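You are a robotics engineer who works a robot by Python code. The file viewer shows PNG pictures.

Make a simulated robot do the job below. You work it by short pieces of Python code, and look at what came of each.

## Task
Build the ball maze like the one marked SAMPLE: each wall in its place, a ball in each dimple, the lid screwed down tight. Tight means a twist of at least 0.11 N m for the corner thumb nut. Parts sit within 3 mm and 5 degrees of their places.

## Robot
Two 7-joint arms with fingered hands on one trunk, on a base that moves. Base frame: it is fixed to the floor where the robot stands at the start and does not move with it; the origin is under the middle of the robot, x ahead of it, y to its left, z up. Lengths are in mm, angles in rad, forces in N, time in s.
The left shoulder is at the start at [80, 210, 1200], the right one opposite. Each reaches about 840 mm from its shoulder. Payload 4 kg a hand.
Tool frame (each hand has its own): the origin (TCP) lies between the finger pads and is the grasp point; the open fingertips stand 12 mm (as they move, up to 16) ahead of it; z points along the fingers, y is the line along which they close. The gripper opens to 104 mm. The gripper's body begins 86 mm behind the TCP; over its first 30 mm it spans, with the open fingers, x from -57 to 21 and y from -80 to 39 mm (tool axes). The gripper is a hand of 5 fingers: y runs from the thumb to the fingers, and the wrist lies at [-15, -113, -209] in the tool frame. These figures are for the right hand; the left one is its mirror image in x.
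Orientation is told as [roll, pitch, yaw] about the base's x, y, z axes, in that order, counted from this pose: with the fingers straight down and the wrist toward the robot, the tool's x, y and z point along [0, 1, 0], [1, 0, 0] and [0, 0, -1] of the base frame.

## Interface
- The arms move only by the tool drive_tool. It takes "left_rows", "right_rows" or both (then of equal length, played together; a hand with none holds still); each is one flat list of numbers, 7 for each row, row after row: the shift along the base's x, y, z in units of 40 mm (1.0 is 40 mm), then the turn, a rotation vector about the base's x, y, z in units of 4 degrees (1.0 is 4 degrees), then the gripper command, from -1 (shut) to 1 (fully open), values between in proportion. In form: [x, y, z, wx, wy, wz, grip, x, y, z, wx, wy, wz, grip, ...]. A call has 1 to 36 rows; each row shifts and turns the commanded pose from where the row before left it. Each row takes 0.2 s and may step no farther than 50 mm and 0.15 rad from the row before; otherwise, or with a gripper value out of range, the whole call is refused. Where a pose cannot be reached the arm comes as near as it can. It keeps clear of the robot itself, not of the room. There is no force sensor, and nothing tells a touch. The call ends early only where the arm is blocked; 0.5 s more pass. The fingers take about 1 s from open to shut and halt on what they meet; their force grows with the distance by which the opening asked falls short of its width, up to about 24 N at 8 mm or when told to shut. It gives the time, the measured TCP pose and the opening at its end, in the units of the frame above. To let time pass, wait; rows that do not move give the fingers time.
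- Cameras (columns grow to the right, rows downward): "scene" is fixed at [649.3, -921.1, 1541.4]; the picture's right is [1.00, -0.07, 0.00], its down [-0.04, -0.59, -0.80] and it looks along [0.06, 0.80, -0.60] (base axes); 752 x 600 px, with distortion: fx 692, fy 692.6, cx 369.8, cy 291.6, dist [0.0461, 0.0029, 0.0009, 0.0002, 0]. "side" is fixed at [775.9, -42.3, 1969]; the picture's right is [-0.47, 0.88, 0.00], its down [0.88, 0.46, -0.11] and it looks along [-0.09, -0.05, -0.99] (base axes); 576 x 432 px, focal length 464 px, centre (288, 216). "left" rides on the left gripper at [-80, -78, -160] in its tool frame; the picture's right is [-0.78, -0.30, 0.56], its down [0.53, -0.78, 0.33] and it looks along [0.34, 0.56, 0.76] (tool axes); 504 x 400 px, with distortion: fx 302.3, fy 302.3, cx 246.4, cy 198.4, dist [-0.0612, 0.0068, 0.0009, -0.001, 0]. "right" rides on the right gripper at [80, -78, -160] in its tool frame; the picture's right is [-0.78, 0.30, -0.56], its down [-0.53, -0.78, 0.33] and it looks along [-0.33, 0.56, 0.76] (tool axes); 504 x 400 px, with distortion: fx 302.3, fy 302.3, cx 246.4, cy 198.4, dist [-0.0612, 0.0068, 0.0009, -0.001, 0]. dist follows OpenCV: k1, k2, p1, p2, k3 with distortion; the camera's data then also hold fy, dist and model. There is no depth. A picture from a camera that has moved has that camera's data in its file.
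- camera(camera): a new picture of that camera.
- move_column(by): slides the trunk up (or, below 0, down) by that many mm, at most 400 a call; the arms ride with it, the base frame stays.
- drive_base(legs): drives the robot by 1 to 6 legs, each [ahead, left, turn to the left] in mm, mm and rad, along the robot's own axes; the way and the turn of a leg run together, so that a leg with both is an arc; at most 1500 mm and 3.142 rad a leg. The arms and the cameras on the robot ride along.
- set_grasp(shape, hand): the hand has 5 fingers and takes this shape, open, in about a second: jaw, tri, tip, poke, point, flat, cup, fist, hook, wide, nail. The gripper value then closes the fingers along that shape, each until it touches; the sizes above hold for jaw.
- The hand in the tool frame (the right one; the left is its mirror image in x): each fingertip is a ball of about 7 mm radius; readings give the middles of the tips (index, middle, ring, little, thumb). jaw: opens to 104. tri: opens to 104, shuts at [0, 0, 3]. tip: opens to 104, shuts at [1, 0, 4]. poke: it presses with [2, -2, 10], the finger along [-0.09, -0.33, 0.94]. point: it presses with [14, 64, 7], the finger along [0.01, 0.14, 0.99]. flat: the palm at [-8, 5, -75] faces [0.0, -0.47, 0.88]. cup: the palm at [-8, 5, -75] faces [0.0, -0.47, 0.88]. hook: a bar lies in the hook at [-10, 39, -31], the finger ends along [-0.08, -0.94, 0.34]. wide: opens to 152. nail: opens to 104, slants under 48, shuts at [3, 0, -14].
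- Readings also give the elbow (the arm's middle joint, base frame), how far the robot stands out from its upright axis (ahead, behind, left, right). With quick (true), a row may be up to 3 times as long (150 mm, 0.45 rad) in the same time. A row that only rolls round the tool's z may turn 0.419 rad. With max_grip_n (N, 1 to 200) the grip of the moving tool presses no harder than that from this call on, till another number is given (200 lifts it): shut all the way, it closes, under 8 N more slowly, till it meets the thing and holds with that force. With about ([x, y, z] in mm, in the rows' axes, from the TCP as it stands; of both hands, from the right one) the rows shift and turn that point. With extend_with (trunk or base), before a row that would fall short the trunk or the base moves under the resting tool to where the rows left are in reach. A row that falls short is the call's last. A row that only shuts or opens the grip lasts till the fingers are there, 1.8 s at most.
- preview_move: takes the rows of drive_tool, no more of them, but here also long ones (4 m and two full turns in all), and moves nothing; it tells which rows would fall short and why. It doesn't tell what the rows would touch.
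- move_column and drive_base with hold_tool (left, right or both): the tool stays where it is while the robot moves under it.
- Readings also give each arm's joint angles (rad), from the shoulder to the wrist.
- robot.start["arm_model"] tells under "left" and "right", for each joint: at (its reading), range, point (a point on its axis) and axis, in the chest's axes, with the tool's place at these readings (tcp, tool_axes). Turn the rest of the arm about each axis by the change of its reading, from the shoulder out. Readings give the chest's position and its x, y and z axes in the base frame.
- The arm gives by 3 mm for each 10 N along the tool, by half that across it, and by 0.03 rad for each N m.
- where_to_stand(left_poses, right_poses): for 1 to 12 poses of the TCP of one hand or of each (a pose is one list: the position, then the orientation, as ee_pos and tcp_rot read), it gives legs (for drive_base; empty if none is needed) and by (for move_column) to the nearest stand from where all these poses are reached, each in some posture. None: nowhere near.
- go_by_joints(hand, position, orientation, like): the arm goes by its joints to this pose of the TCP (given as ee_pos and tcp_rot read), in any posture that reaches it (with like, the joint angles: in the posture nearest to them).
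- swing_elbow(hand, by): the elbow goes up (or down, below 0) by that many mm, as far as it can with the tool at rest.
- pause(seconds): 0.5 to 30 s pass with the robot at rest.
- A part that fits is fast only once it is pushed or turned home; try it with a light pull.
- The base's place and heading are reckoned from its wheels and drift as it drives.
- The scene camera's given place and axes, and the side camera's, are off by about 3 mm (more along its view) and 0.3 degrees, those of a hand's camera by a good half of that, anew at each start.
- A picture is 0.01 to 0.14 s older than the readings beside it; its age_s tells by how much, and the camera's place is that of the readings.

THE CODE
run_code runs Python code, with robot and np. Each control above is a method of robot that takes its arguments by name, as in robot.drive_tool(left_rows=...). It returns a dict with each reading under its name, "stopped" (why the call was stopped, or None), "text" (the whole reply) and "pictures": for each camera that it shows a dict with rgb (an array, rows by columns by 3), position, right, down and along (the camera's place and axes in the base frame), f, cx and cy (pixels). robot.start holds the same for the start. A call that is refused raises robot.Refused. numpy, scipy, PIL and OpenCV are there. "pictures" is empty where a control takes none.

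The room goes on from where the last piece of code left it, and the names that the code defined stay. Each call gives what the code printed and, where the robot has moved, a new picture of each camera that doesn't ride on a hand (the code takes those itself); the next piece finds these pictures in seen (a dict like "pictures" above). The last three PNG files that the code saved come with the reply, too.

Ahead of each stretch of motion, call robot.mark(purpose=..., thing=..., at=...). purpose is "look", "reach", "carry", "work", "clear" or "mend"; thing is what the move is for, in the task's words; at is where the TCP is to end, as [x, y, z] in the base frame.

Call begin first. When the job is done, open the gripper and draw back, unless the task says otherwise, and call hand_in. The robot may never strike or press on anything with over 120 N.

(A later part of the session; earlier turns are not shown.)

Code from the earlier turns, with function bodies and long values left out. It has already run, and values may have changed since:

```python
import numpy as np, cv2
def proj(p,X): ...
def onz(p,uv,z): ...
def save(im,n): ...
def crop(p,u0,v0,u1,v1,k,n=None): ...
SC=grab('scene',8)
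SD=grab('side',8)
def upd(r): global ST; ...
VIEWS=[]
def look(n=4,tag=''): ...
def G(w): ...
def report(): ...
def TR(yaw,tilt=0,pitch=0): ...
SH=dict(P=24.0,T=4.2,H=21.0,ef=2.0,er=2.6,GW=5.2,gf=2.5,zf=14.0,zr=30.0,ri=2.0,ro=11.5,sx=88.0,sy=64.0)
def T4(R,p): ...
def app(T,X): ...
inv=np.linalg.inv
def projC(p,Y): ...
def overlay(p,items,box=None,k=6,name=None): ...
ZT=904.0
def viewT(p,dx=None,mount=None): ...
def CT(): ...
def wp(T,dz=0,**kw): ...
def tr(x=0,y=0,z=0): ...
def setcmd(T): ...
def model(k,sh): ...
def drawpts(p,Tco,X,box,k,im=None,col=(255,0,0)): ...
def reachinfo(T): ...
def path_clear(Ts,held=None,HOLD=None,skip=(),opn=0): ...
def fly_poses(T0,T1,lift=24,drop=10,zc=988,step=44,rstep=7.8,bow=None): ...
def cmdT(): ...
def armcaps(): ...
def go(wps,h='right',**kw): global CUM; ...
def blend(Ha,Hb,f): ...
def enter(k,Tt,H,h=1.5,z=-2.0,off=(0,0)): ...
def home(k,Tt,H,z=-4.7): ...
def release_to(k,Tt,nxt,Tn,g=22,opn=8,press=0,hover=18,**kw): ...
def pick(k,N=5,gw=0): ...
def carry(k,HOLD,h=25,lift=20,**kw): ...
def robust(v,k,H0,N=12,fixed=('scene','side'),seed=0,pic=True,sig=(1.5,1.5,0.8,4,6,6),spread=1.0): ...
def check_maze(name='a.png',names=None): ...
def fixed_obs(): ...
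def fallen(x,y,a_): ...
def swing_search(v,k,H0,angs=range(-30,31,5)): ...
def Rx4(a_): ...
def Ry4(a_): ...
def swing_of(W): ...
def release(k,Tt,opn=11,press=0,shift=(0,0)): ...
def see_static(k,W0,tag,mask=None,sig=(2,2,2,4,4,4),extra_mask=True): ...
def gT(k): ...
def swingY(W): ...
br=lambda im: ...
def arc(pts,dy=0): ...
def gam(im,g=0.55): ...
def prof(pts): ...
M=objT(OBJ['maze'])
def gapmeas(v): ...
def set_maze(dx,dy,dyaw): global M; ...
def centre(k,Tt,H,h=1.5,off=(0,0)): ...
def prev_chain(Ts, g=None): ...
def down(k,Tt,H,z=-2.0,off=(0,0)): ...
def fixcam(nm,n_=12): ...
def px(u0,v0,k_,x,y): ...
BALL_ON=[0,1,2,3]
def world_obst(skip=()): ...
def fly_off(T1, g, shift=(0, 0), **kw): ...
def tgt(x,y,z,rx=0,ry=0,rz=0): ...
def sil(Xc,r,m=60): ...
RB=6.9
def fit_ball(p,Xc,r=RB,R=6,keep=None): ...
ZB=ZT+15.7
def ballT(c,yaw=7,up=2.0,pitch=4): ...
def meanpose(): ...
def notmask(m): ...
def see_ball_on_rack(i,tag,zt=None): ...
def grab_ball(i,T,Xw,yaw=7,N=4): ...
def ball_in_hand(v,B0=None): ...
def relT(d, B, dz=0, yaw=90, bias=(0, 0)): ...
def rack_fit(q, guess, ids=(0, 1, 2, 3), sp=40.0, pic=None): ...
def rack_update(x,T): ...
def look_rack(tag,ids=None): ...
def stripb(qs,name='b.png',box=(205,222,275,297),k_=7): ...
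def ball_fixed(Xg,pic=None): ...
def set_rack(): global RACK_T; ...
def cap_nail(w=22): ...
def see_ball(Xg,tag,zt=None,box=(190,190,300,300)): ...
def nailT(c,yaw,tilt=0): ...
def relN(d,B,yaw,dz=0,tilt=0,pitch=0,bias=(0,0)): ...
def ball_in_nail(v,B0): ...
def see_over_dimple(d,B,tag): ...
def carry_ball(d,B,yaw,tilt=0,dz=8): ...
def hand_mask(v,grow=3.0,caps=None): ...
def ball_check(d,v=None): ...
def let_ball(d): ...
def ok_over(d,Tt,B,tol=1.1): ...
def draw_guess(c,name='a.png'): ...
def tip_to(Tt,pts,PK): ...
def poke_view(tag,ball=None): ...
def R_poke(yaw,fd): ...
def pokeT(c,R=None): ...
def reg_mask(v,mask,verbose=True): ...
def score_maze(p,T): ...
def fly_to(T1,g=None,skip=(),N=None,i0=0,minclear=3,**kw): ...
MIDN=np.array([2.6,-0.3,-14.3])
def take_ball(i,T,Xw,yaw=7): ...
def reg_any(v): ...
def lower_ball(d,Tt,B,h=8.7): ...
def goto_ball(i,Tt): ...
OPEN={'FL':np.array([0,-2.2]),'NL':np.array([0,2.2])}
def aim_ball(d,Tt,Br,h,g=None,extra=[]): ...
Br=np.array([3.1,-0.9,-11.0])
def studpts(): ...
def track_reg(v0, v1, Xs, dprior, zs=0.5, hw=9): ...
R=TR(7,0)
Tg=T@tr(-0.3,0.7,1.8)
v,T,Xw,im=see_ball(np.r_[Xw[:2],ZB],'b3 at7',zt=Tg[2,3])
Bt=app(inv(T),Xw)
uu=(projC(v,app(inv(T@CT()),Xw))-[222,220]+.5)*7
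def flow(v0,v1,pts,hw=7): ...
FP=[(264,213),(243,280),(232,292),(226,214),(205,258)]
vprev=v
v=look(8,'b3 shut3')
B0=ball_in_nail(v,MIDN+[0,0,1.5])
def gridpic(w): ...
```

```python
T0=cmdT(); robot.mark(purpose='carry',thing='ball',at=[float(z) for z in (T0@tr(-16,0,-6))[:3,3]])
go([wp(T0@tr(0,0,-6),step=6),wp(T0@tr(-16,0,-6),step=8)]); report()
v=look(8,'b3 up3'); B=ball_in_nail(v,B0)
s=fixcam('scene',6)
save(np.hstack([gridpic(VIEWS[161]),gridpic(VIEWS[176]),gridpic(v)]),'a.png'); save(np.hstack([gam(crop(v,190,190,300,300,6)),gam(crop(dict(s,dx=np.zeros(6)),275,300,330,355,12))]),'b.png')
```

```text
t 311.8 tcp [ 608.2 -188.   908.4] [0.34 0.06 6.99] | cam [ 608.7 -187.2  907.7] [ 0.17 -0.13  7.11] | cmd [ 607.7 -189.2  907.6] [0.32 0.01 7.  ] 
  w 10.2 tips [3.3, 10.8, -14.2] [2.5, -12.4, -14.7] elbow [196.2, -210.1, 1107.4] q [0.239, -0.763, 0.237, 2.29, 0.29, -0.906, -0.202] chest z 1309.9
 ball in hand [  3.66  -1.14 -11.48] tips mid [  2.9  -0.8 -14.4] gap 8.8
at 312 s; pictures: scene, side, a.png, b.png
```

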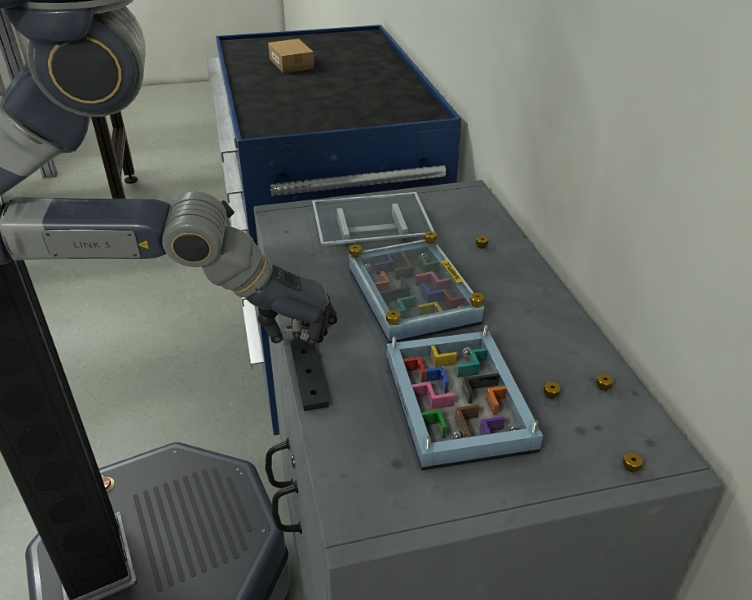

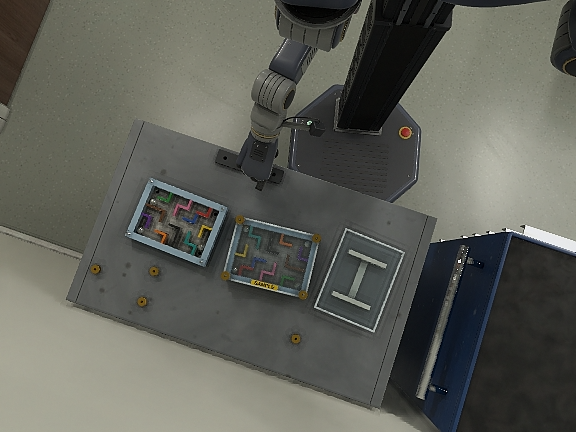

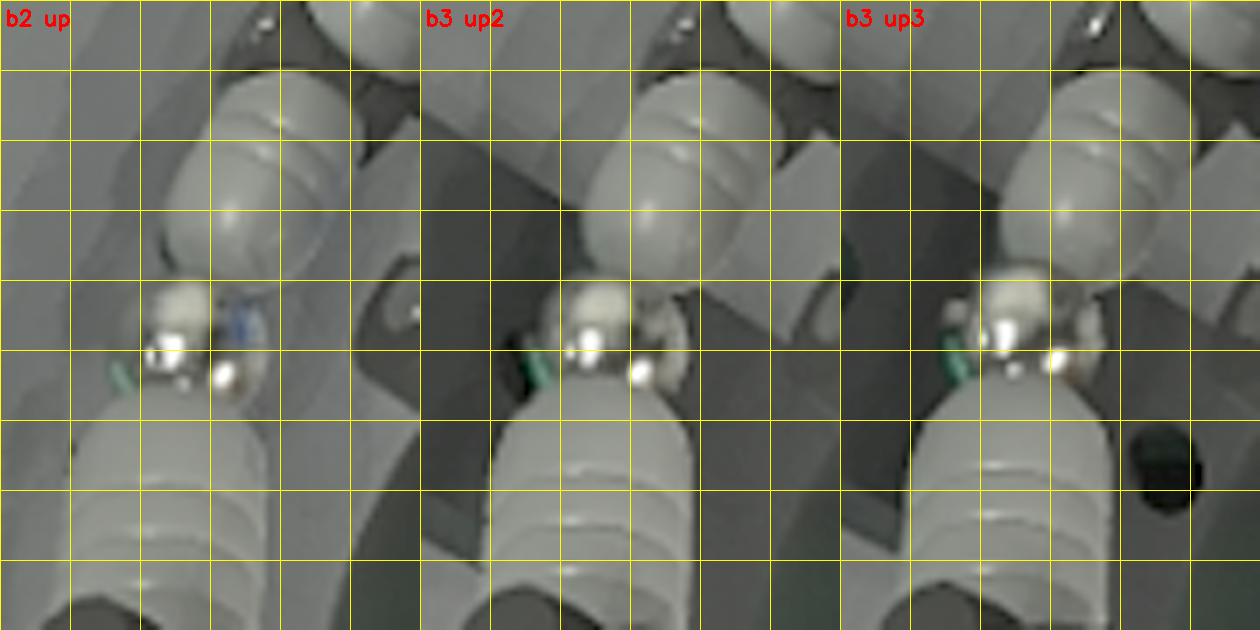

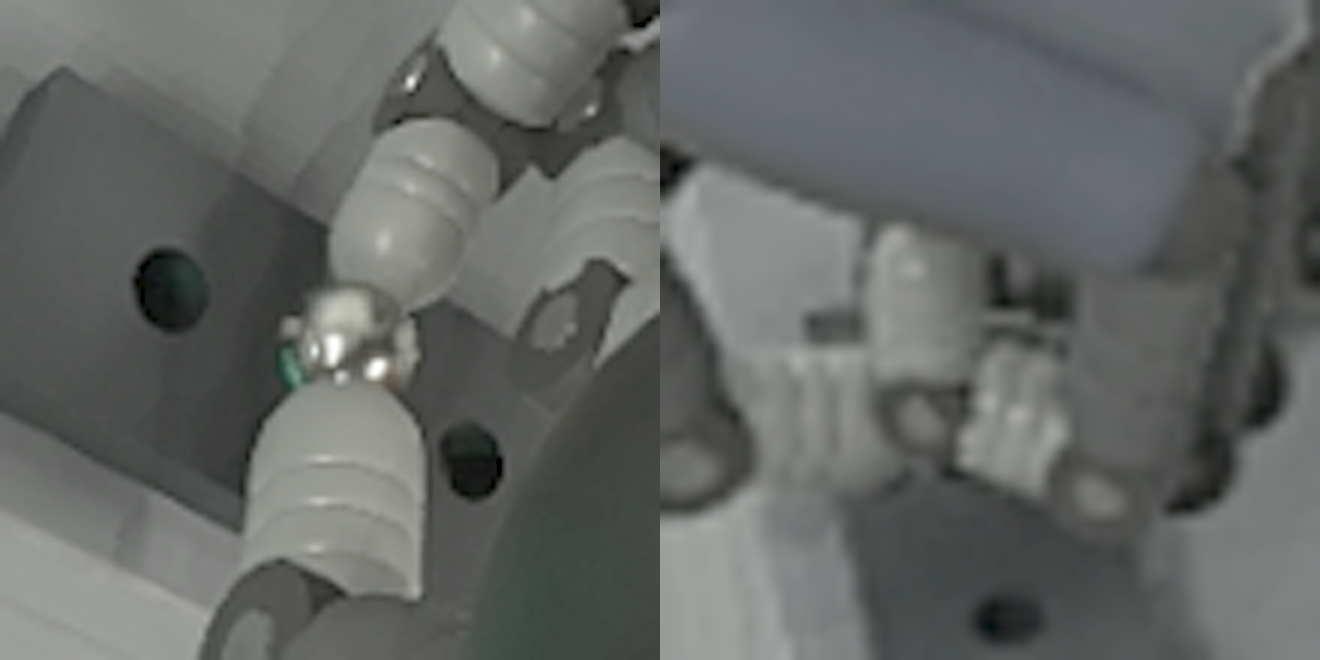

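```python
vprev=v; upd(robot.pause(seconds=1.2)); report()
v=look(8,'b3 wait'); print(flow(vprev,v,[(264,220),(247,272),(247,247),(205,200)]).tolist())
save(np.hstack([gridpic(vprev),gridpic(v)]),'a.png')
```

```text
t 313.0 tcp [ 608.3 -187.7  908.2] [0.34 0.06 6.99] | cam [ 608.8 -186.9  907.5] [ 0.15 -0.12  7.06] | cmd [ 607.7 -189.2  907.6] [0.32 0.01 7.  ] 
  w 10.9 tips [3.8, 11.9, -14.1] [1.7, -14.2, -15.2] elbow [196.2, -210.1, 1107.4] q [0.239, -0.763, 0.236, 2.29, 0.288, -0.906, -0.201] chest z 1309.9
[[-0.029999999329447746, -0.46000000834465027], [-0.11999999731779099, 1.6699999570846558], [0.09000000357627869, 0.7099999785423279], [0.9100000262260437, 0.7699999809265137]]
at 313 s; pictures: scene, side, a.png
```

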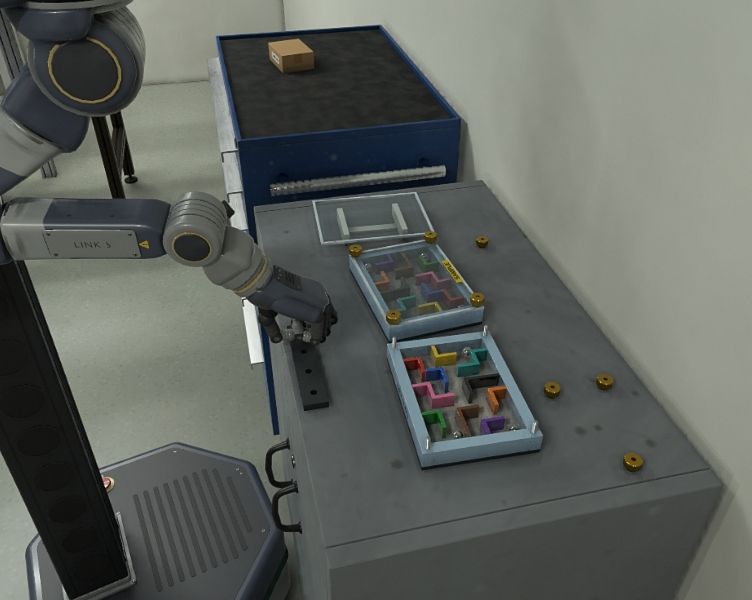

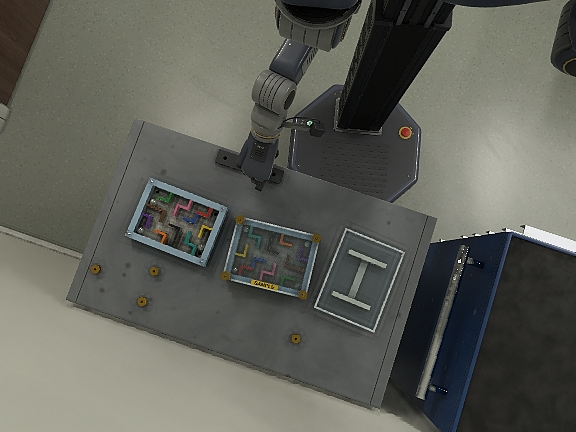

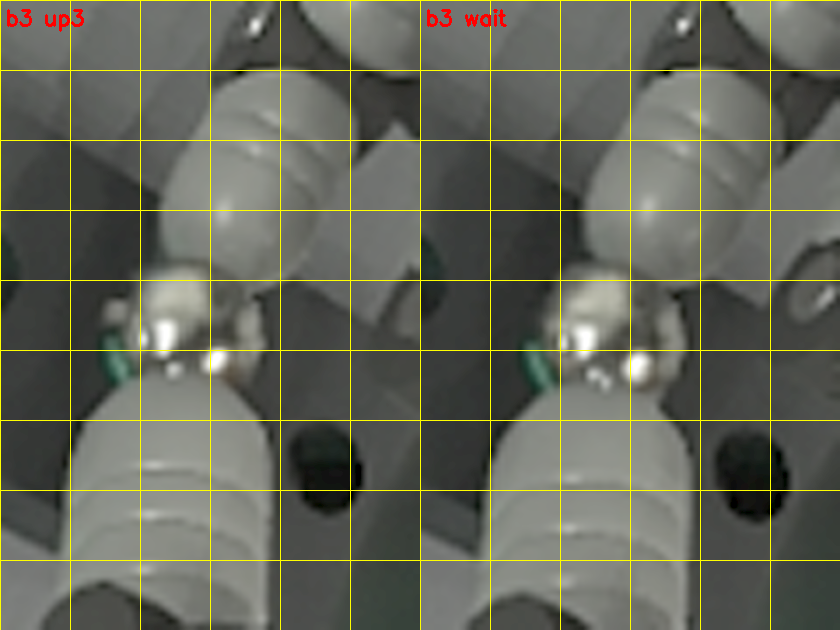

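```python
BALL_ON.clear(); B=ball_in_nail(v,B)
T1=M@relN('NL',Br,138,9,0,bias=OPEN['NL'])
robot.mark(purpose='carry',thing='ball',at=[float(z) for z in (M@relN('NL',Br,138))[:3,3]])
Ts=fly_poses(cmdT(),T1,lift=12,drop=10,zc=950,step=28,rstep=6.5,bow=np.array([0,-15]))
cl=path_clear(Ts[2:],skip=('rack',)); print(len(Ts),cl)
assert cl[0][0]>3
go([wp(T_,step=50,rstep=8.55) for T_ in Ts]); report()
Tt,B=see_over_dimple('NL',B,'hover')
w=VIEWS[-1]; box=(160,170,320,330); im=overlay(w,[(w['Tm'],model('maze',SH))],box,5); im=drawpts(w,w['Tm'],studpts(),box,5,im,col=(255,0,0)); save(gam(im,.7),'a.png')
```

```text
ball in hand [  3.28  -1.44 -11.37] tips mid [  2.8  -1.1 -14.6] gap 11.8
12 [(9.5, 6, 'idxtip', 'stud'), (10.1, 9, 'idxtip', 'rim'), (10.9, 9, 'thumbtip', 'red'), (14.5, 5, 'idx2', 'snut')]
t 315.9 tcp [ 753.1 -243.4  932.1] [ 0.29  0.11 54.83] | cam [ 753.7 -244.3  932.5] [ 0.19  0.06 54.69] | cmd [ 753.3 -246.1  933.7] [ 0.    0.   54.38] 
  w 10.7 tips [2.5, 13.0, -13.7] [2.4, -12.9, -15.0] elbow [510.5, -142.6, 1025.8] q [0.143, 0.377, 0.955, 1.695, 0.365, -1.943, -1.499] chest z 1309.1
 reg [np.float64(4.62), np.float64(4.62), np.float64(4.62), np.float64(4.62), np.float64(4.21), np.float64(2.86)] [ 0.15 -0.39  1.04 -0.05 -0.05  0.12]
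 ball in hand [ 3.53 -1.92 -9.94] tips mid [  2.4   0.  -14.4] gap 11.5
 ball - dimple [-1.41  2.38 23.43] tips mid over rim 15.6 [(7.9, 'idxtip', 'rim'), (8.4, 'thumbtip', 'rim')]
at 316 s; pictures: scene, side, b.png, a.png
```

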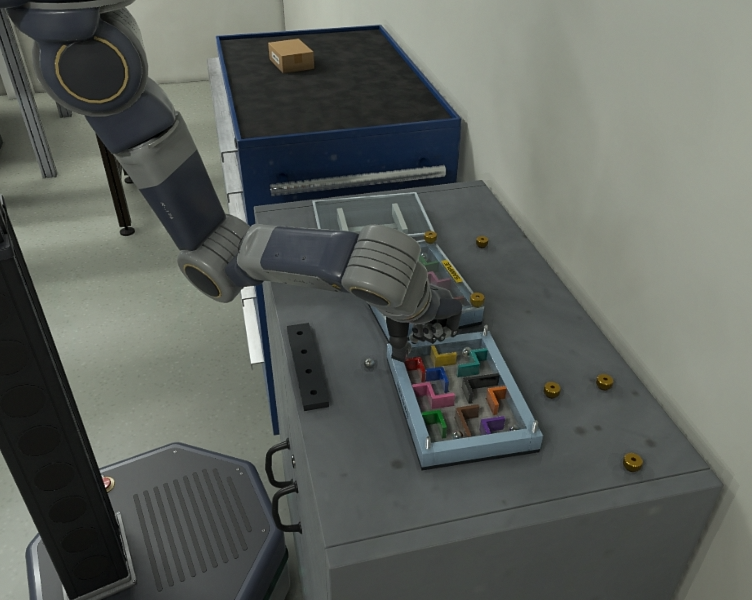

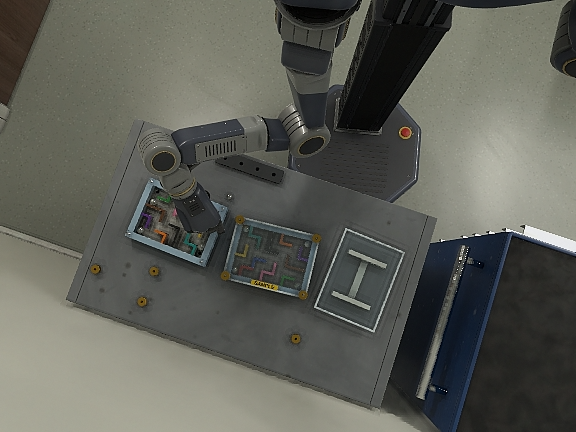

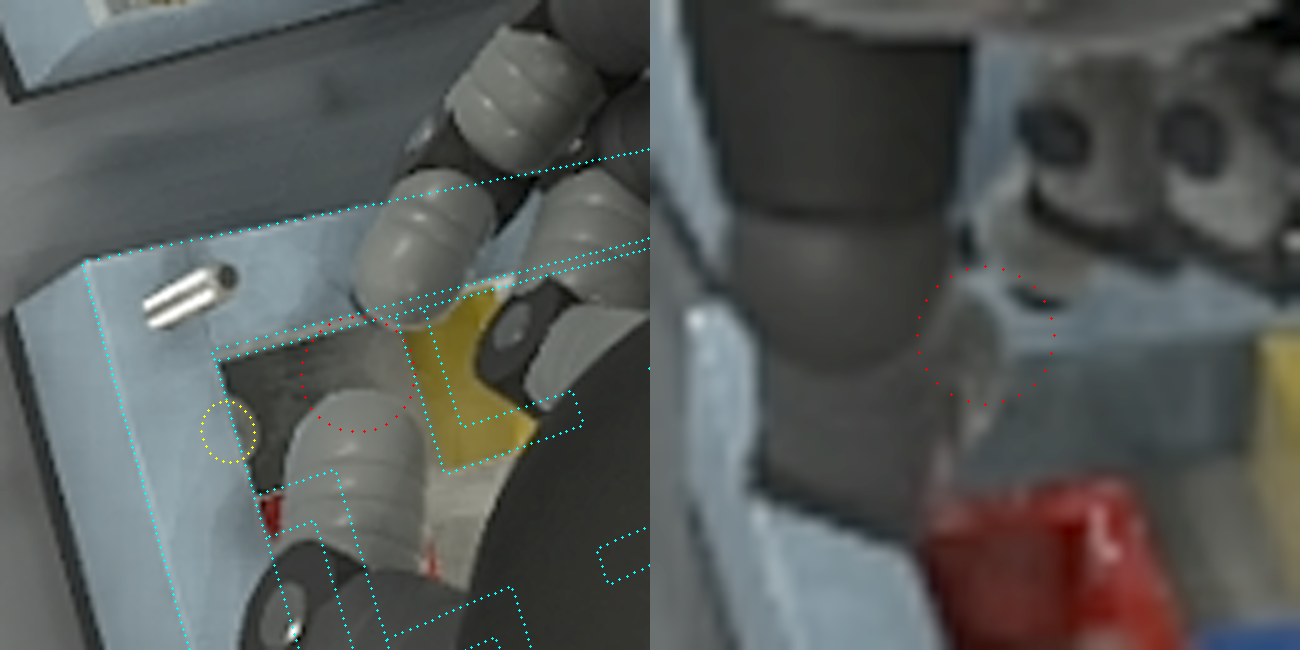

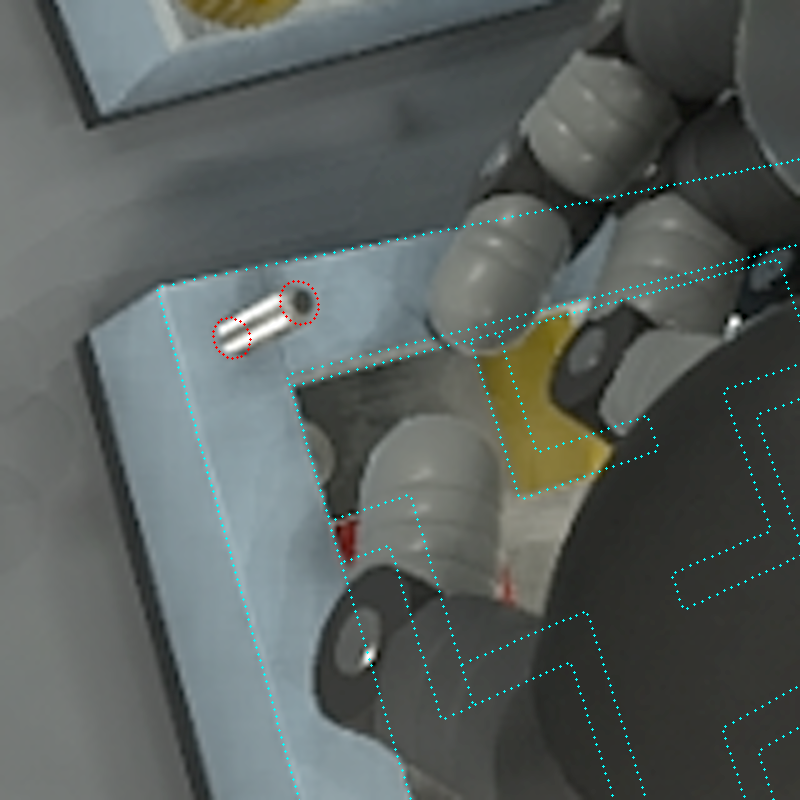

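```python
s=fixcam('scene',8); s0=dict(s,dx=np.zeros(6)); d=fixcam('side',8); d0=dict(d,dx=np.zeros(6))
X1=onz(s,[369,363],ZT+RB); X2=onz(d,[229.5,197],ZT+RB); print(X1,X2,app(inv(M),X1))
Xb=X1
uu=proj(s,Xb).round().astype(int); b2=(uu[0]-20,uu[1]-20,uu[0]+20,uu[1]+20); im1=drawpts(s0,np.eye(4),sil(app(inv(viewT(s0)),Xb),RB,24),b2,15)
uu=proj(d,Xb).round().astype(int); b2=(uu[0]-20,uu[1]-20,uu[0]+20,uu[1]+20); im2=drawpts(d0,np.eye(4),sil(app(inv(viewT(d0)),Xb),RB,24),b2,15)
save(gam(np.hstack([im1,im2]),.7),'a.png'); save(gam(VIEWS[-1]['rgb']),'b.png')
for yaw in range(-100,101,10):
    Tg=nailT(np.r_[Xb[:2],ZT+7.2],yaw); print(yaw,yaw+83.6,reachinfo(Tg),[c for c in path_clear([Tg]) if c[3]!='table'][:3])
```

```text
[ 697.58465553 -236.62357346  907.53574451] [ 698.30455135 -234.52595714  907.53574451] [-86.17560169 -97.20273808   6.9       ]
-100 -16.400000000000006 358 [(6.2, 0, 'th3', 'snut'), (10.4, 0, 'th3', 'sample'), (14.5, 0, 'thumbtip', 'rim')]
-90 -6.400000000000006 342 [(13.7, 0, 'th3', 'snut'), (15.5, 0, 'idx3', 'rim'), (17.5, 0, 'th3', 'sample')]
-80 3.5999999999999943 327 [(7.0, 0, 'idx3', 'rim'), (19.4, 0, 'l1', 'rack'), (21.3, 0, 'th3', 'snut')]
-70 13.599999999999994 312 [(-1.5, 0, 'idx3', 'rim'), (19.0, 0, 'idx3', 'red'), (21.4, 0, 'l1', 'rack')]
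-60 23.599999999999994 298 [(-9.6, 0, 'idx3', 'rim'), (11.1, 0, 'idx3', 'red'), (20.3, 0, 'idxtip', 'stud')]
-50 33.599999999999994 287 [(-10.0, 0, 'idx3', 'rim'), (2.8, 0, 'idx3', 'red'), (17.0, 0, 'idxtip', 'stud')]
-40 43.599999999999994 278 [(-10.0, 0, 'idx3', 'rim'), (-5.3, 0, 'idx3', 'red'), (12.8, 0, 'idx3', 'stud')]
-30 53.599999999999994 272 [(-10.0, 0, 'idx3', 'red'), (-8.5, 0, 'idx2', 'rim'), (7.1, 0, 'idx3', 'stud')]
-20 63.599999999999994 270 [(-8.5, 0, 'idx2', 'rim'), (-3.9, 0, 'idx3', 'red'), (1.4, 0, 'idx3', 'stud')]
-10 73.6 272 [(-10.0, 0, 'm1', 'rim'), (-2.8, 0, 'idx3', 'stud'), (3.6, 0, 'm1', 'red')]
0 83.6 277 [(-10.0, 0, 'idx3', 'rim'), (-7.5, 0, 'idx2', 'stud'), (1.5, 0, 'm1', 'red')]
10 93.6 286 [(-10.0, 0, 'idx3', 'rim'), (-8.3, 0, 'idx2', 'stud'), (3.0, 0, 'r1', 'red')]
20 103.6 297 [(-10.0, 0, 'm1', 'rim'), (-6.4, 0, 'm1', 'stud'), (-1.8, 0, 'r1', 'red')]
30 113.6 310 [(-10.0, 0, 'm1', 'rim'), (-10.0, 0, 'm1', 'stud'), (-3.2, 0, 'r1', 'red')]
40 123.6 325 [(-10.0, 0, 'm1', 'rim'), (-9.5, 0, 'm2', 'stud'), (-7.8, 0, 'idx3', 'snut')]
50 133.6 340 [(-10.0, 0, 'idx3', 'snut'), (-9.5, 0, 'm2', 'rim'), (-7.4, 0, 'idx3', 'sample')]
60 143.6 356 [(-10.0, 0, 'r1', 'rim'), (-8.1, 0, 'r2', 'stud'), (-3.5, 0, 'idx3', 'snut')]
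70 153.6 372 [(-10.0, 0, 'r1', 'rim'), (-9.5, 0, 'r2', 'stud'), (1.3, 0, 'l2', 'red')]
80 163.6 387 [(-9.5, 0, 'r2', 'rim'), (-9.5, 0, 'r2', 'stud'), (2.7, 0, 'm1', 'snut')]
90 173.6 401 [(-9.5, 0, 'r2', 'rim'), (-8.5, 0, 'r2', 'stud'), (0.6, 0, 'r1', 'snut')]
100 183.6 414 [(-9.5, 0, 'r2', 'rim'), (-7.0, 0, 'r2', 'stud'), (-2.9, 0, 'r1', 'snut')]
at 316 s; pictures: a.png, b.png
```

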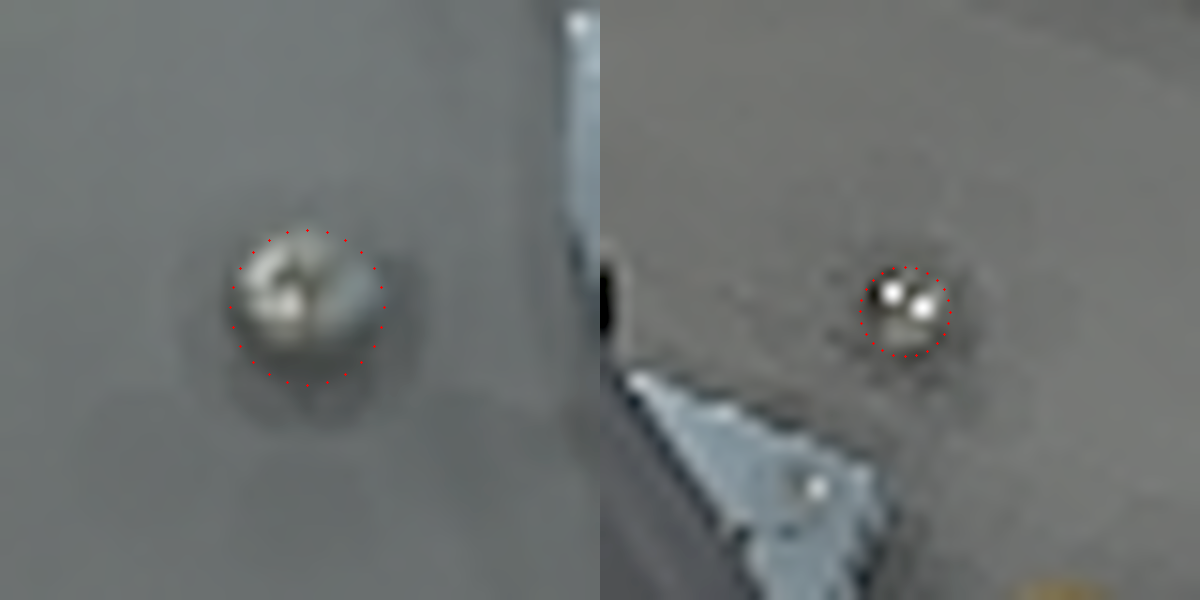

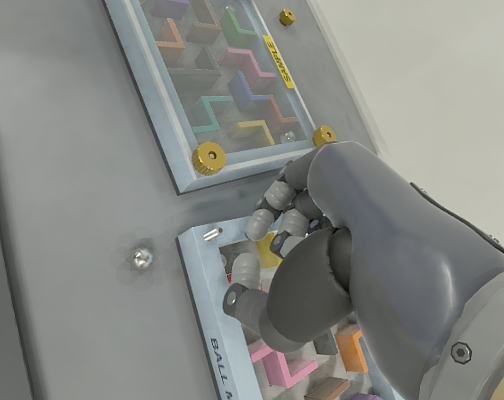

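```python
for ob in world_obst():
    for o,lo,hi in ob[1]:
        if o=='snut': print(app(inv(M)@ob[0],(lo+hi)/2).round(1),(hi-lo).round(1),app(inv(M)@ob[0],hi)[2].round(1))
for yaw in (-40,-30,-20,-12,-5,3,10):
    for tilt in (0,6,-6):
        Tt=relN('NL',Br,yaw,0.5 if tilt==0 else 1.5,tilt,bias=(0,2.5)); print(yaw,tilt,path_clear([M@Tt],skip=('rack',)))
```

```text
[-306.3  -77.1   25. ] [22. 22. 50.] 50.0
[-322.9   49.    25. ] [22. 22. 50.] 50.0
[-132.6  -54.2   25. ] [22. 22. 50.] 50.0
[-149.2   71.9   25. ] [22. 22. 50.] 50.0
-40 0 [(1.6, 0, 'idxtip', 'rim'), (2.0, 0, 'idxtip', 'red'), (2.4, 0, 'm2', 'stud'), (14.5, 0, 'thumbtip', 'yellow')]
-40 6 [(1.1, 0, 'm2', 'stud'), (2.7, 0, 'idxtip', 'rim'), (3.1, 0, 'idxtip', 'red'), (15.4, 0, 'thumbtip', 'yellow')]
-40 -6 [(2.5, 0, 'idxtip', 'rim'), (2.9, 0, 'idxtip', 'red'), (5.3, 0, 'm2', 'stud'), (14.6, 0, 'thumbtip', 'yellow')]
-30 0 [(2.0, 0, 'idxtip', 'rim'), (2.3, 0, 'idxtip', 'red'), (4.1, 0, 'm2', 'stud'), (12.0, 0, 'th2', 'snut')]
-30 6 [(3.0, 0, 'idxtip', 'rim'), (3.0, 0, 'm2', 'stud'), (3.3, 0, 'idxtip', 'red'), (10.5, 0, 'th2', 'snut')]
-30 -6 [(3.0, 0, 'idxtip', 'rim'), (3.2, 0, 'idxtip', 'red'), (6.6, 0, 'm2', 'stud'), (13.5, 0, 'th2', 'snut')]
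-20 0 [(2.1, 0, 'thumbtip', 'rim'), (2.7, 0, 'idxtip', 'red'), (5.7, 0, 'th2', 'snut'), (6.1, 0, 'm2', 'stud')]
-20 6 [(3.1, 0, 'thumbtip', 'rim'), (3.7, 0, 'idxtip', 'red'), (4.5, 0, 'th2', 'snut'), (5.2, 0, 'm2', 'stud')]
-20 -6 [(3.1, 0, 'thumbtip', 'rim'), (3.6, 0, 'idxtip', 'red'), (7.1, 0, 'th2', 'snut'), (8.2, 0, 'm2', 'stud')]
-12 0 [(2.1, 0, 'th2', 'snut'), (2.1, 0, 'thumbtip', 'rim'), (3.0, 0, 'idxtip', 'red'), (7.8, 0, 'm2', 'stud')]
-12 6 [(1.6, 0, 'th2', 'snut'), (3.1, 0, 'thumbtip', 'rim'), (3.9, 0, 'idxtip', 'red'), (7.2, 0, 'm2', 'stud')]
-12 -6 [(3.1, 0, 'th2', 'snut'), (3.1, 0, 'thumbtip', 'rim'), (3.8, 0, 'idxtip', 'red'), (9.0, 0, 'th2', 'sample')]
-5 0 [(0.9, 0, 'th2', 'snut'), (2.1, 0, 'thumbtip', 'rim'), (3.1, 0, 'idxtip', 'red'), (7.2, 0, 'th2', 'sample')]
-5 6 [(0.7, 0, 'th2', 'snut'), (3.1, 0, 'thumbtip', 'rim'), (4.1, 0, 'idxtip', 'red'), (7.6, 0, 'th2', 'sample')]
-5 -6 [(1.3, 0, 'th2', 'snut'), (3.1, 0, 'thumbtip', 'rim'), (3.9, 0, 'idxtip', 'red'), (7.9, 0, 'th2', 'sample')]
3 0 [(0.3, 0, 'th2', 'snut'), (2.1, 0, 'thumbtip', 'rim'), (3.1, 0, 'idxtip', 'red'), (6.1, 0, 'thumbtip', 'stud')]
3 6 [(0.3, 0, 'th2', 'snut'), (3.1, 0, 'thumbtip', 'rim'), (4.1, 0, 'idxtip', 'red'), (5.7, 0, 'thumbtip', 'stud')]
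3 -6 [(0.5, 0, 'th2', 'snut'), (3.1, 0, 'thumbtip', 'rim'), (3.9, 0, 'idxtip', 'red'), (6.5, 0, 'thumbtip', 'stud')]
10 0 [(0.4, 0, 'th2', 'snut'), (2.1, 0, 'thumbtip', 'rim'), (2.5, 0, 'idxtip', 'red'), (3.7, 0, 'thumbtip', 'stud')]
10 6 [(0.5, 0, 'th2', 'snut'), (3.1, 0, 'thumbtip', 'rim'), (3.2, 0, 'thumbtip', 'stud'), (3.7, 0, 'idxtip', 'red')]
10 -6 [(0.4, 0, 'th2', 'snut'), (3.1, 0, 'thumbtip', 'rim'), (3.3, 0, 'idxtip', 'red'), (4.1, 0, 'thumbtip', 'stud')]
at 316 s; pictures: none, as the robot has not moved
```

```python
setcmd(M@Tt); Xb=np.array([697.6,-236.2,ZT+RB]); YP=-90
Rp=TR(YP,0); Th=T4(Rp,Xb+[0,0,16]-Rp@np.array([3.0,-0.6,-14.3]))
prev_chain([tr(0,0,40)@Th,Th,tr(0,0,-16)@Th,tr(0,0,35)@Th,M@relN('NL',Br,-24,15,-4),M@relN('NL',Br,-24,1,-4)])
robot.mark(purpose='mend',thing='ball',at=[float(z) for z in (tr(0,0,-16)@Th)[:3,3]])
fly_to(Th,g=G(23),lift=18,drop=32,zc=958)
v,T,Xw,im=see_ball(Xb,'b3 table hover',zt=Th[2,3],box=(170,170,320,320)); save(im,'a.png')
```

```text
6 every row is in reach
right fingertips at the last pose, as now bent (base frame): [[761.0, -235.0, 947.0], [748.0, -252.0, 979.0], [751.0, -268.0, 988.0], [754.0, -278.0, 995.0], [737.0, -244.0, 947.0]]
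rows 6 [(15.1, 3, 'idxtip', 'table'), (15.2, 3, 'th3', 'snut'), (18.0, 0, 'thumbtip', 'stud'), (18.0, 3, 'thumbtip', 'rim')]
t 317.5 tcp [ 700.4 -231.9  916. ] [-3.78 -4.76 38.39] | cam [ 702.8 -230.5  915.4] [-3.82 -4.95 38.49] | cmd [ 694.6 -236.8  909.2] [  0.   0. -90.] 
  w 23.3 tips [2.4, 19.0, -14.6] [3.0, -19.8, -15.4] elbow [330.4, -215.0, 1022.0] q [-0.141, -0.271, 0.965, 1.974, 0.822, -1.375, -1.045] chest z 1310.5
 ball b3 table hover [ 697.9 -238.2  907.5] in tool [-2.9 -7.7  4.5]
at 317 s; pictures: scene, side, a.png
```

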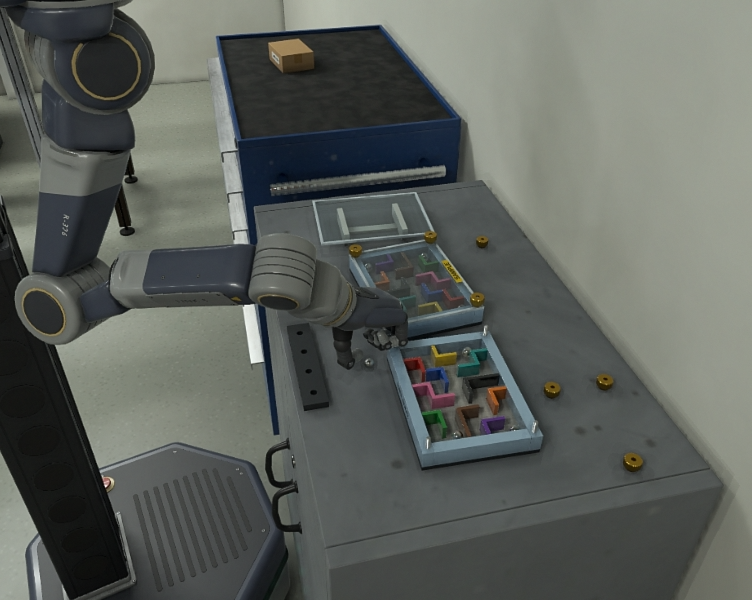

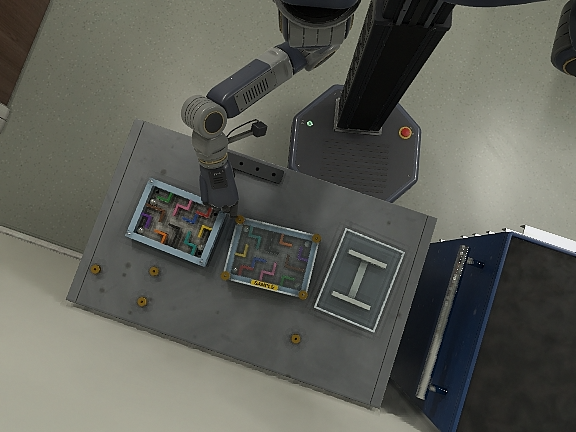

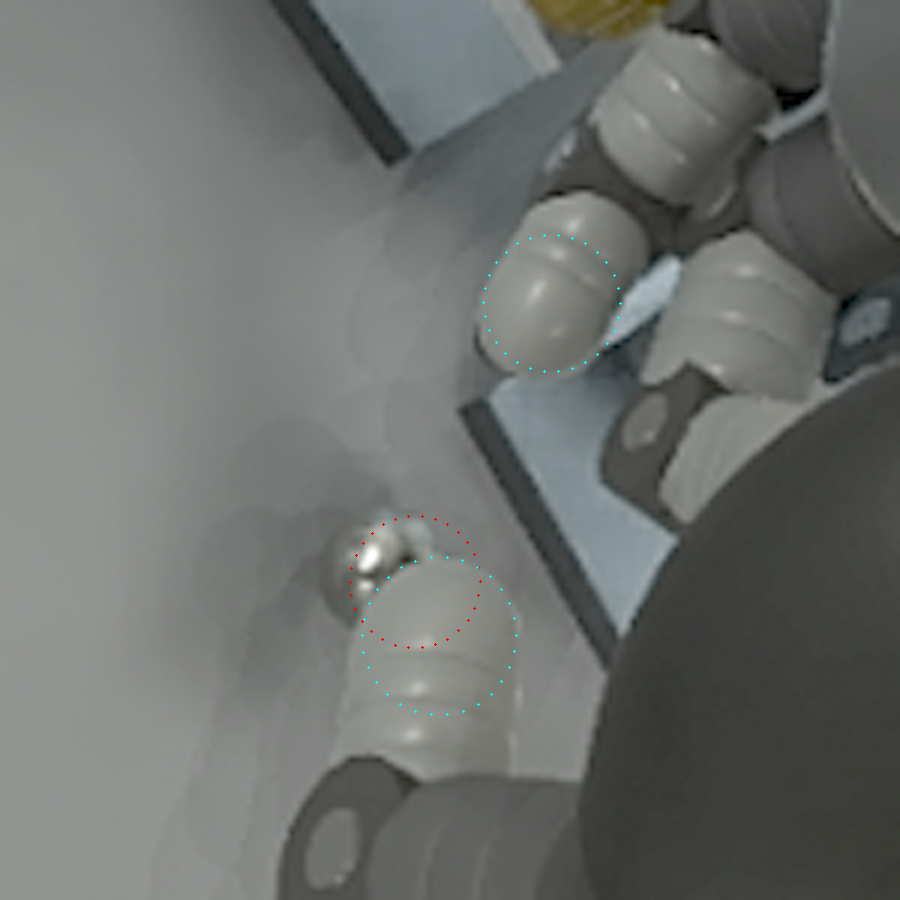

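```python
T=meanpose(); setcmd(T); print(path_clear([T]))
v=VIEWS[-1]; save(gam(v['rgb']),'a.png')
s=fixcam('scene',8); s0=dict(s,dx=np.zeros(6)); box=(330,290,560,480)
im=overlay(s0,[(inv(viewT(s0))@M,model('maze',SH))],box,6); im=drawpts(s0,inv(viewT(s0))@M,studpts(),box,6,im,col=(255,0,0)); save(gam(im,.7),'b.png')
```

```text
[(-8.5, 0, 'idx2', 'snut'), (-4.1, 0, 'm2', 'stud'), (1.2, 0, 'idx2', 'sample'), (4.6, 0, 'idxtip', 'rim')]
at 317 s; pictures: a.png, b.png
```

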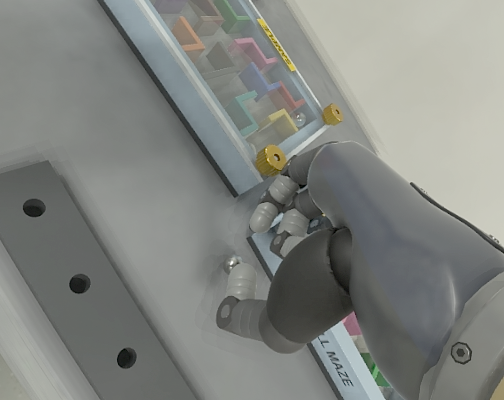

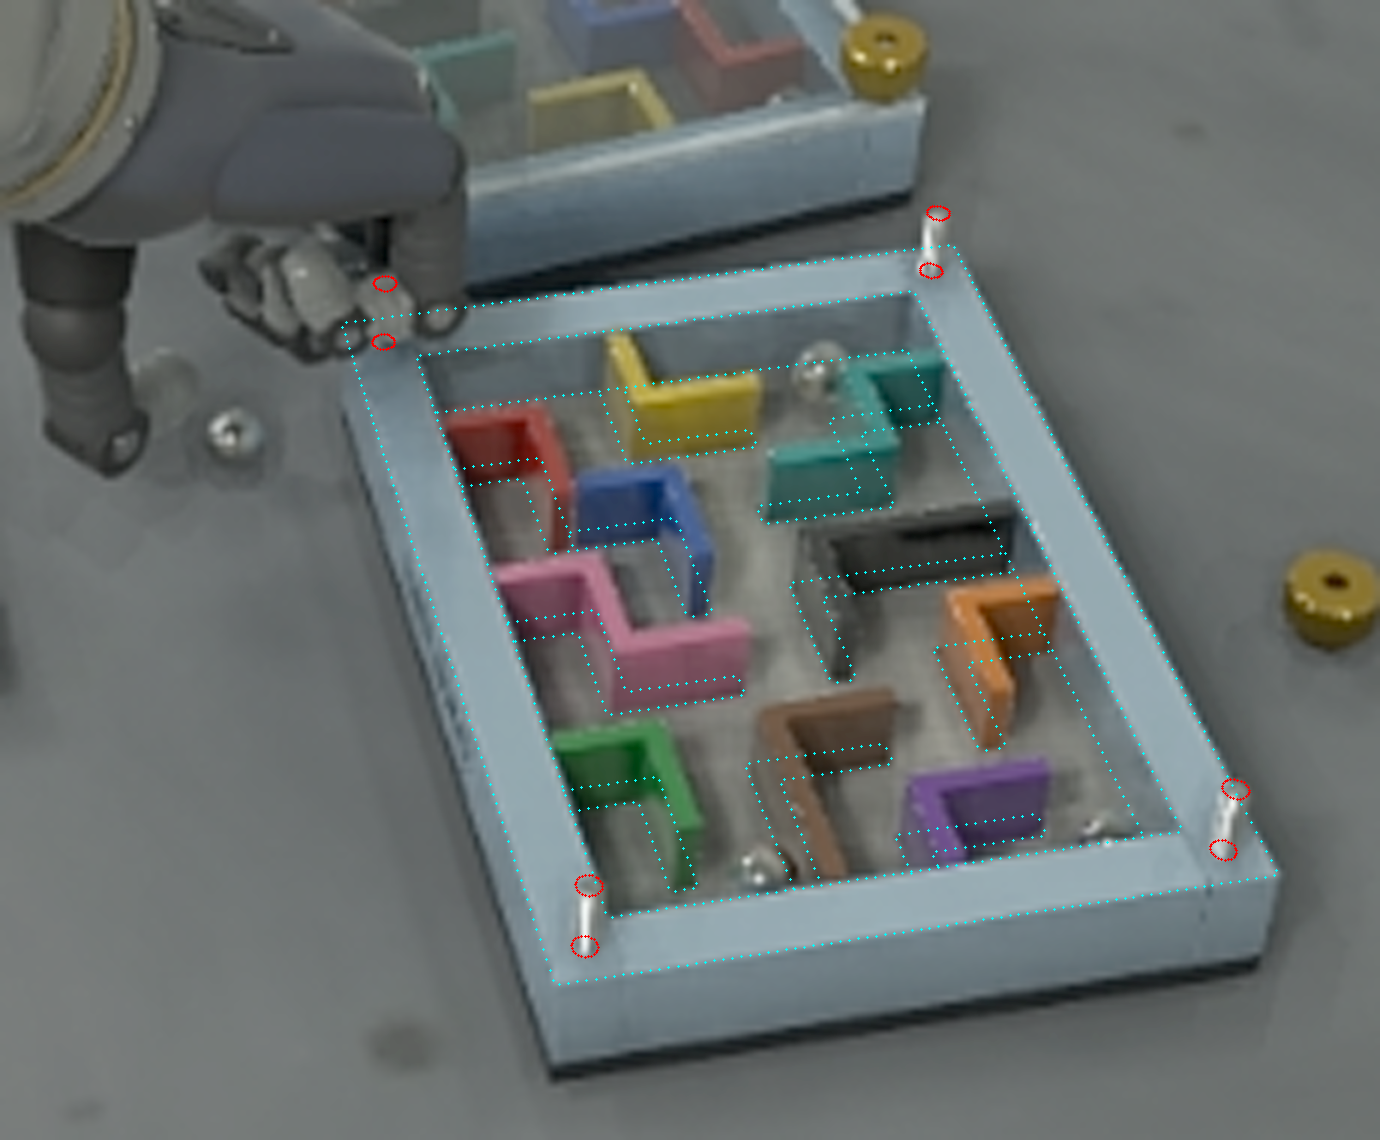

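```python
print(SC.keys())
def flow2(r0,r1,pts,hw=7):
    g0=cv2.cvtColor(r0,cv2.COLOR_RGB2GRAY); g1=cv2.cvtColor(r1,cv2.COLOR_RGB2GRAY); u0=np.float32(pts)
    g1=np.clip(g1*(g0.mean()/g1.mean()),0,255).astype(np.uint8)
    u1,st,er=cv2.calcOpticalFlowPyrLK(g0,g1,u0.reshape(-1,1,2),None,winSize=(2*hw+1,)*2,maxLevel=1); return (u1.reshape(-1,2)-u0).round(2).tolist()
print(flow2(SC['rgb'],s['rgb'],[(477,299),(430,238),(355,250),(453,270),(552,390),(604,381)]))
d=fixcam('side',8); print(flow2(SD['rgb'],d['rgb'],[(225,276),(303,295),(316,239),(265,285),(154,271)],5))
save(np.hstack([crop(SD,200,190,330,310,6),crop(d,200,190,330,310,6)]),'a.png')
```

```text
dict_keys(['position', 'right', 'down', 'along', 'f', 'cx', 'cy', 'fy', 'dist', 'model', 'age_s', 'rgb', 'fixed', 'mask', 'objs', 'dx', 'f32'])
[[-0.03999999910593033, 0.07999999821186066], [0.05000000074505806, 0.07000000029802322], [-0.15000000596046448, 0.009999999776482582], [0.019999999552965164, -0.009999999776482582], [0.07000000029802322, 0.019999999552965164], [0.12999999523162842, 0.09000000357627869]]
[[0.2800000011920929, -0.1899999976158142], [-0.09000000357627869, -0.05000000074505806], [0.09000000357627869, -0.0], [0.009999999776482582, 0.009999999776482582], [-0.03999999910593033, 0.019999999552965164]]
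at 317 s; pictures: a.png
```

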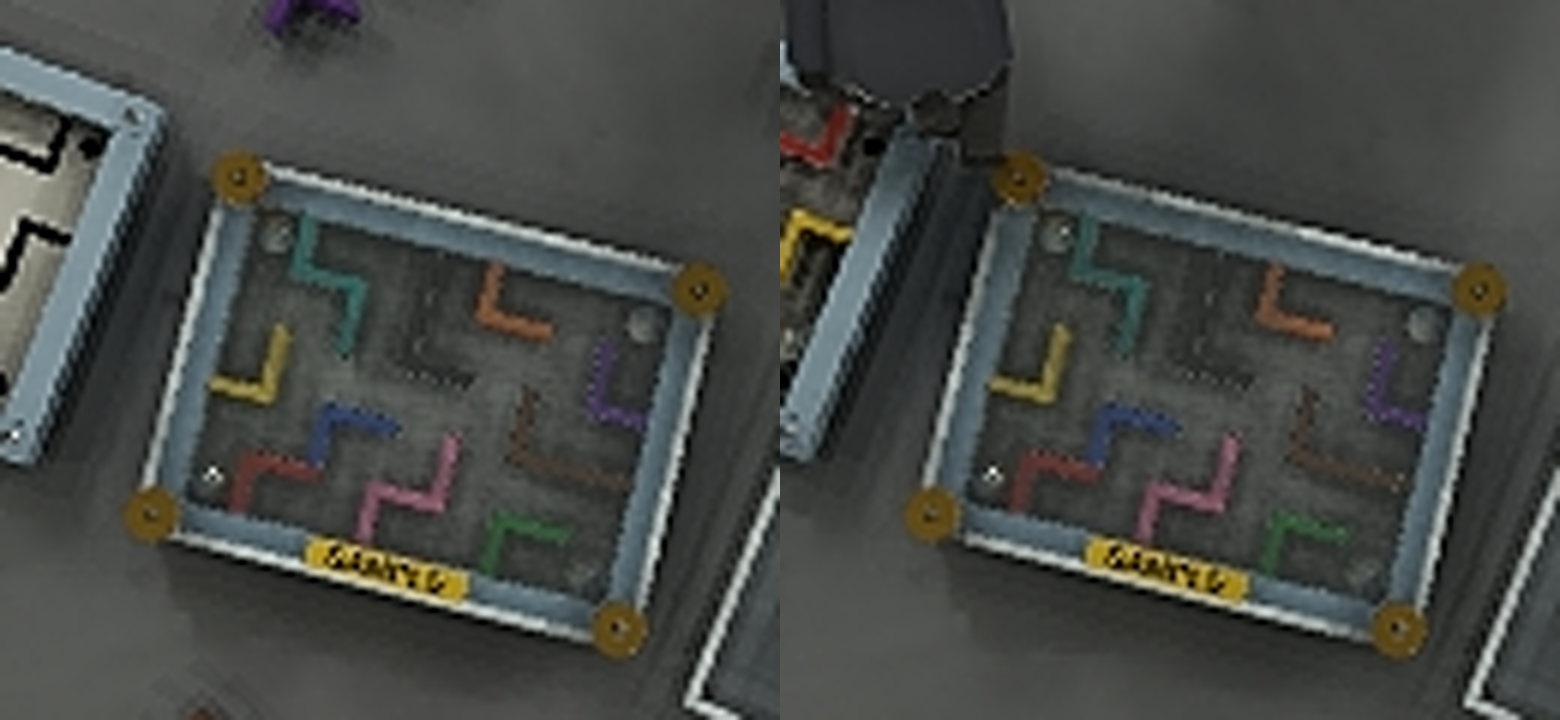

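```python
T=meanpose(); setcmd(T)
Ta=tr(-5,-1,12)@T; Tb=tr(-9,-2,32)@T
Ts=[Ta,Tb]+fly_poses(Tb,Th,lift=0,drop=30,zc=952)
print(len(Ts),path_clear(Ts[:2]),path_clear(Ts[2:]))
assert path_clear(Ts[2:])[0][0]>3
go([wp(T_,step=50,rstep=8.55) for T_ in Ts[:-1]]+[wp(Ts[-1],step=16)]); report()
v,T,Xw,im=see_ball(Xb,'b3 table hover',zt=Th[2,3],box=(170,170,320,320)); save(im,'a.png')
```

```text
20 [(-1.0, 0, 'idx2', 'snut'), (2.6, 0, 'm1', 'stud'), (11.4, 0, 'idx2', 'sample'), (13.0, 0, 'idxtip', 'rim')] [(15.1, 17, 'idxtip', 'table'), (15.2, 17, 'th3', 'snut'), (16.1, 5, 'idx2', 'stud'), (18.0, 17, 'thumbtip', 'rim')]
t 322.0 tcp [ 694.4 -240.2  908.9] [  0.     0.23 -90.07] | cam [ 693.9 -241.8  907.9] [  0.07   0.04 -90.11] | cmd [ 694.6 -236.8  909.2] [  0.   0. -90.] 
  w 23.3 tips [2.4, 19.0, -14.6] [3.0, -19.8, -15.4] elbow [403.2, -185.4, 1011.0] q [0.037, 0.024, 0.134, 1.852, -0.681, -1.937, 1.552] chest z 1310.1
 ball b3 table hover [ 699.5 -235.   907.5] in tool [ 5.3 -6.1  1.3]
at 322 s; pictures: scene, side, a.png
```

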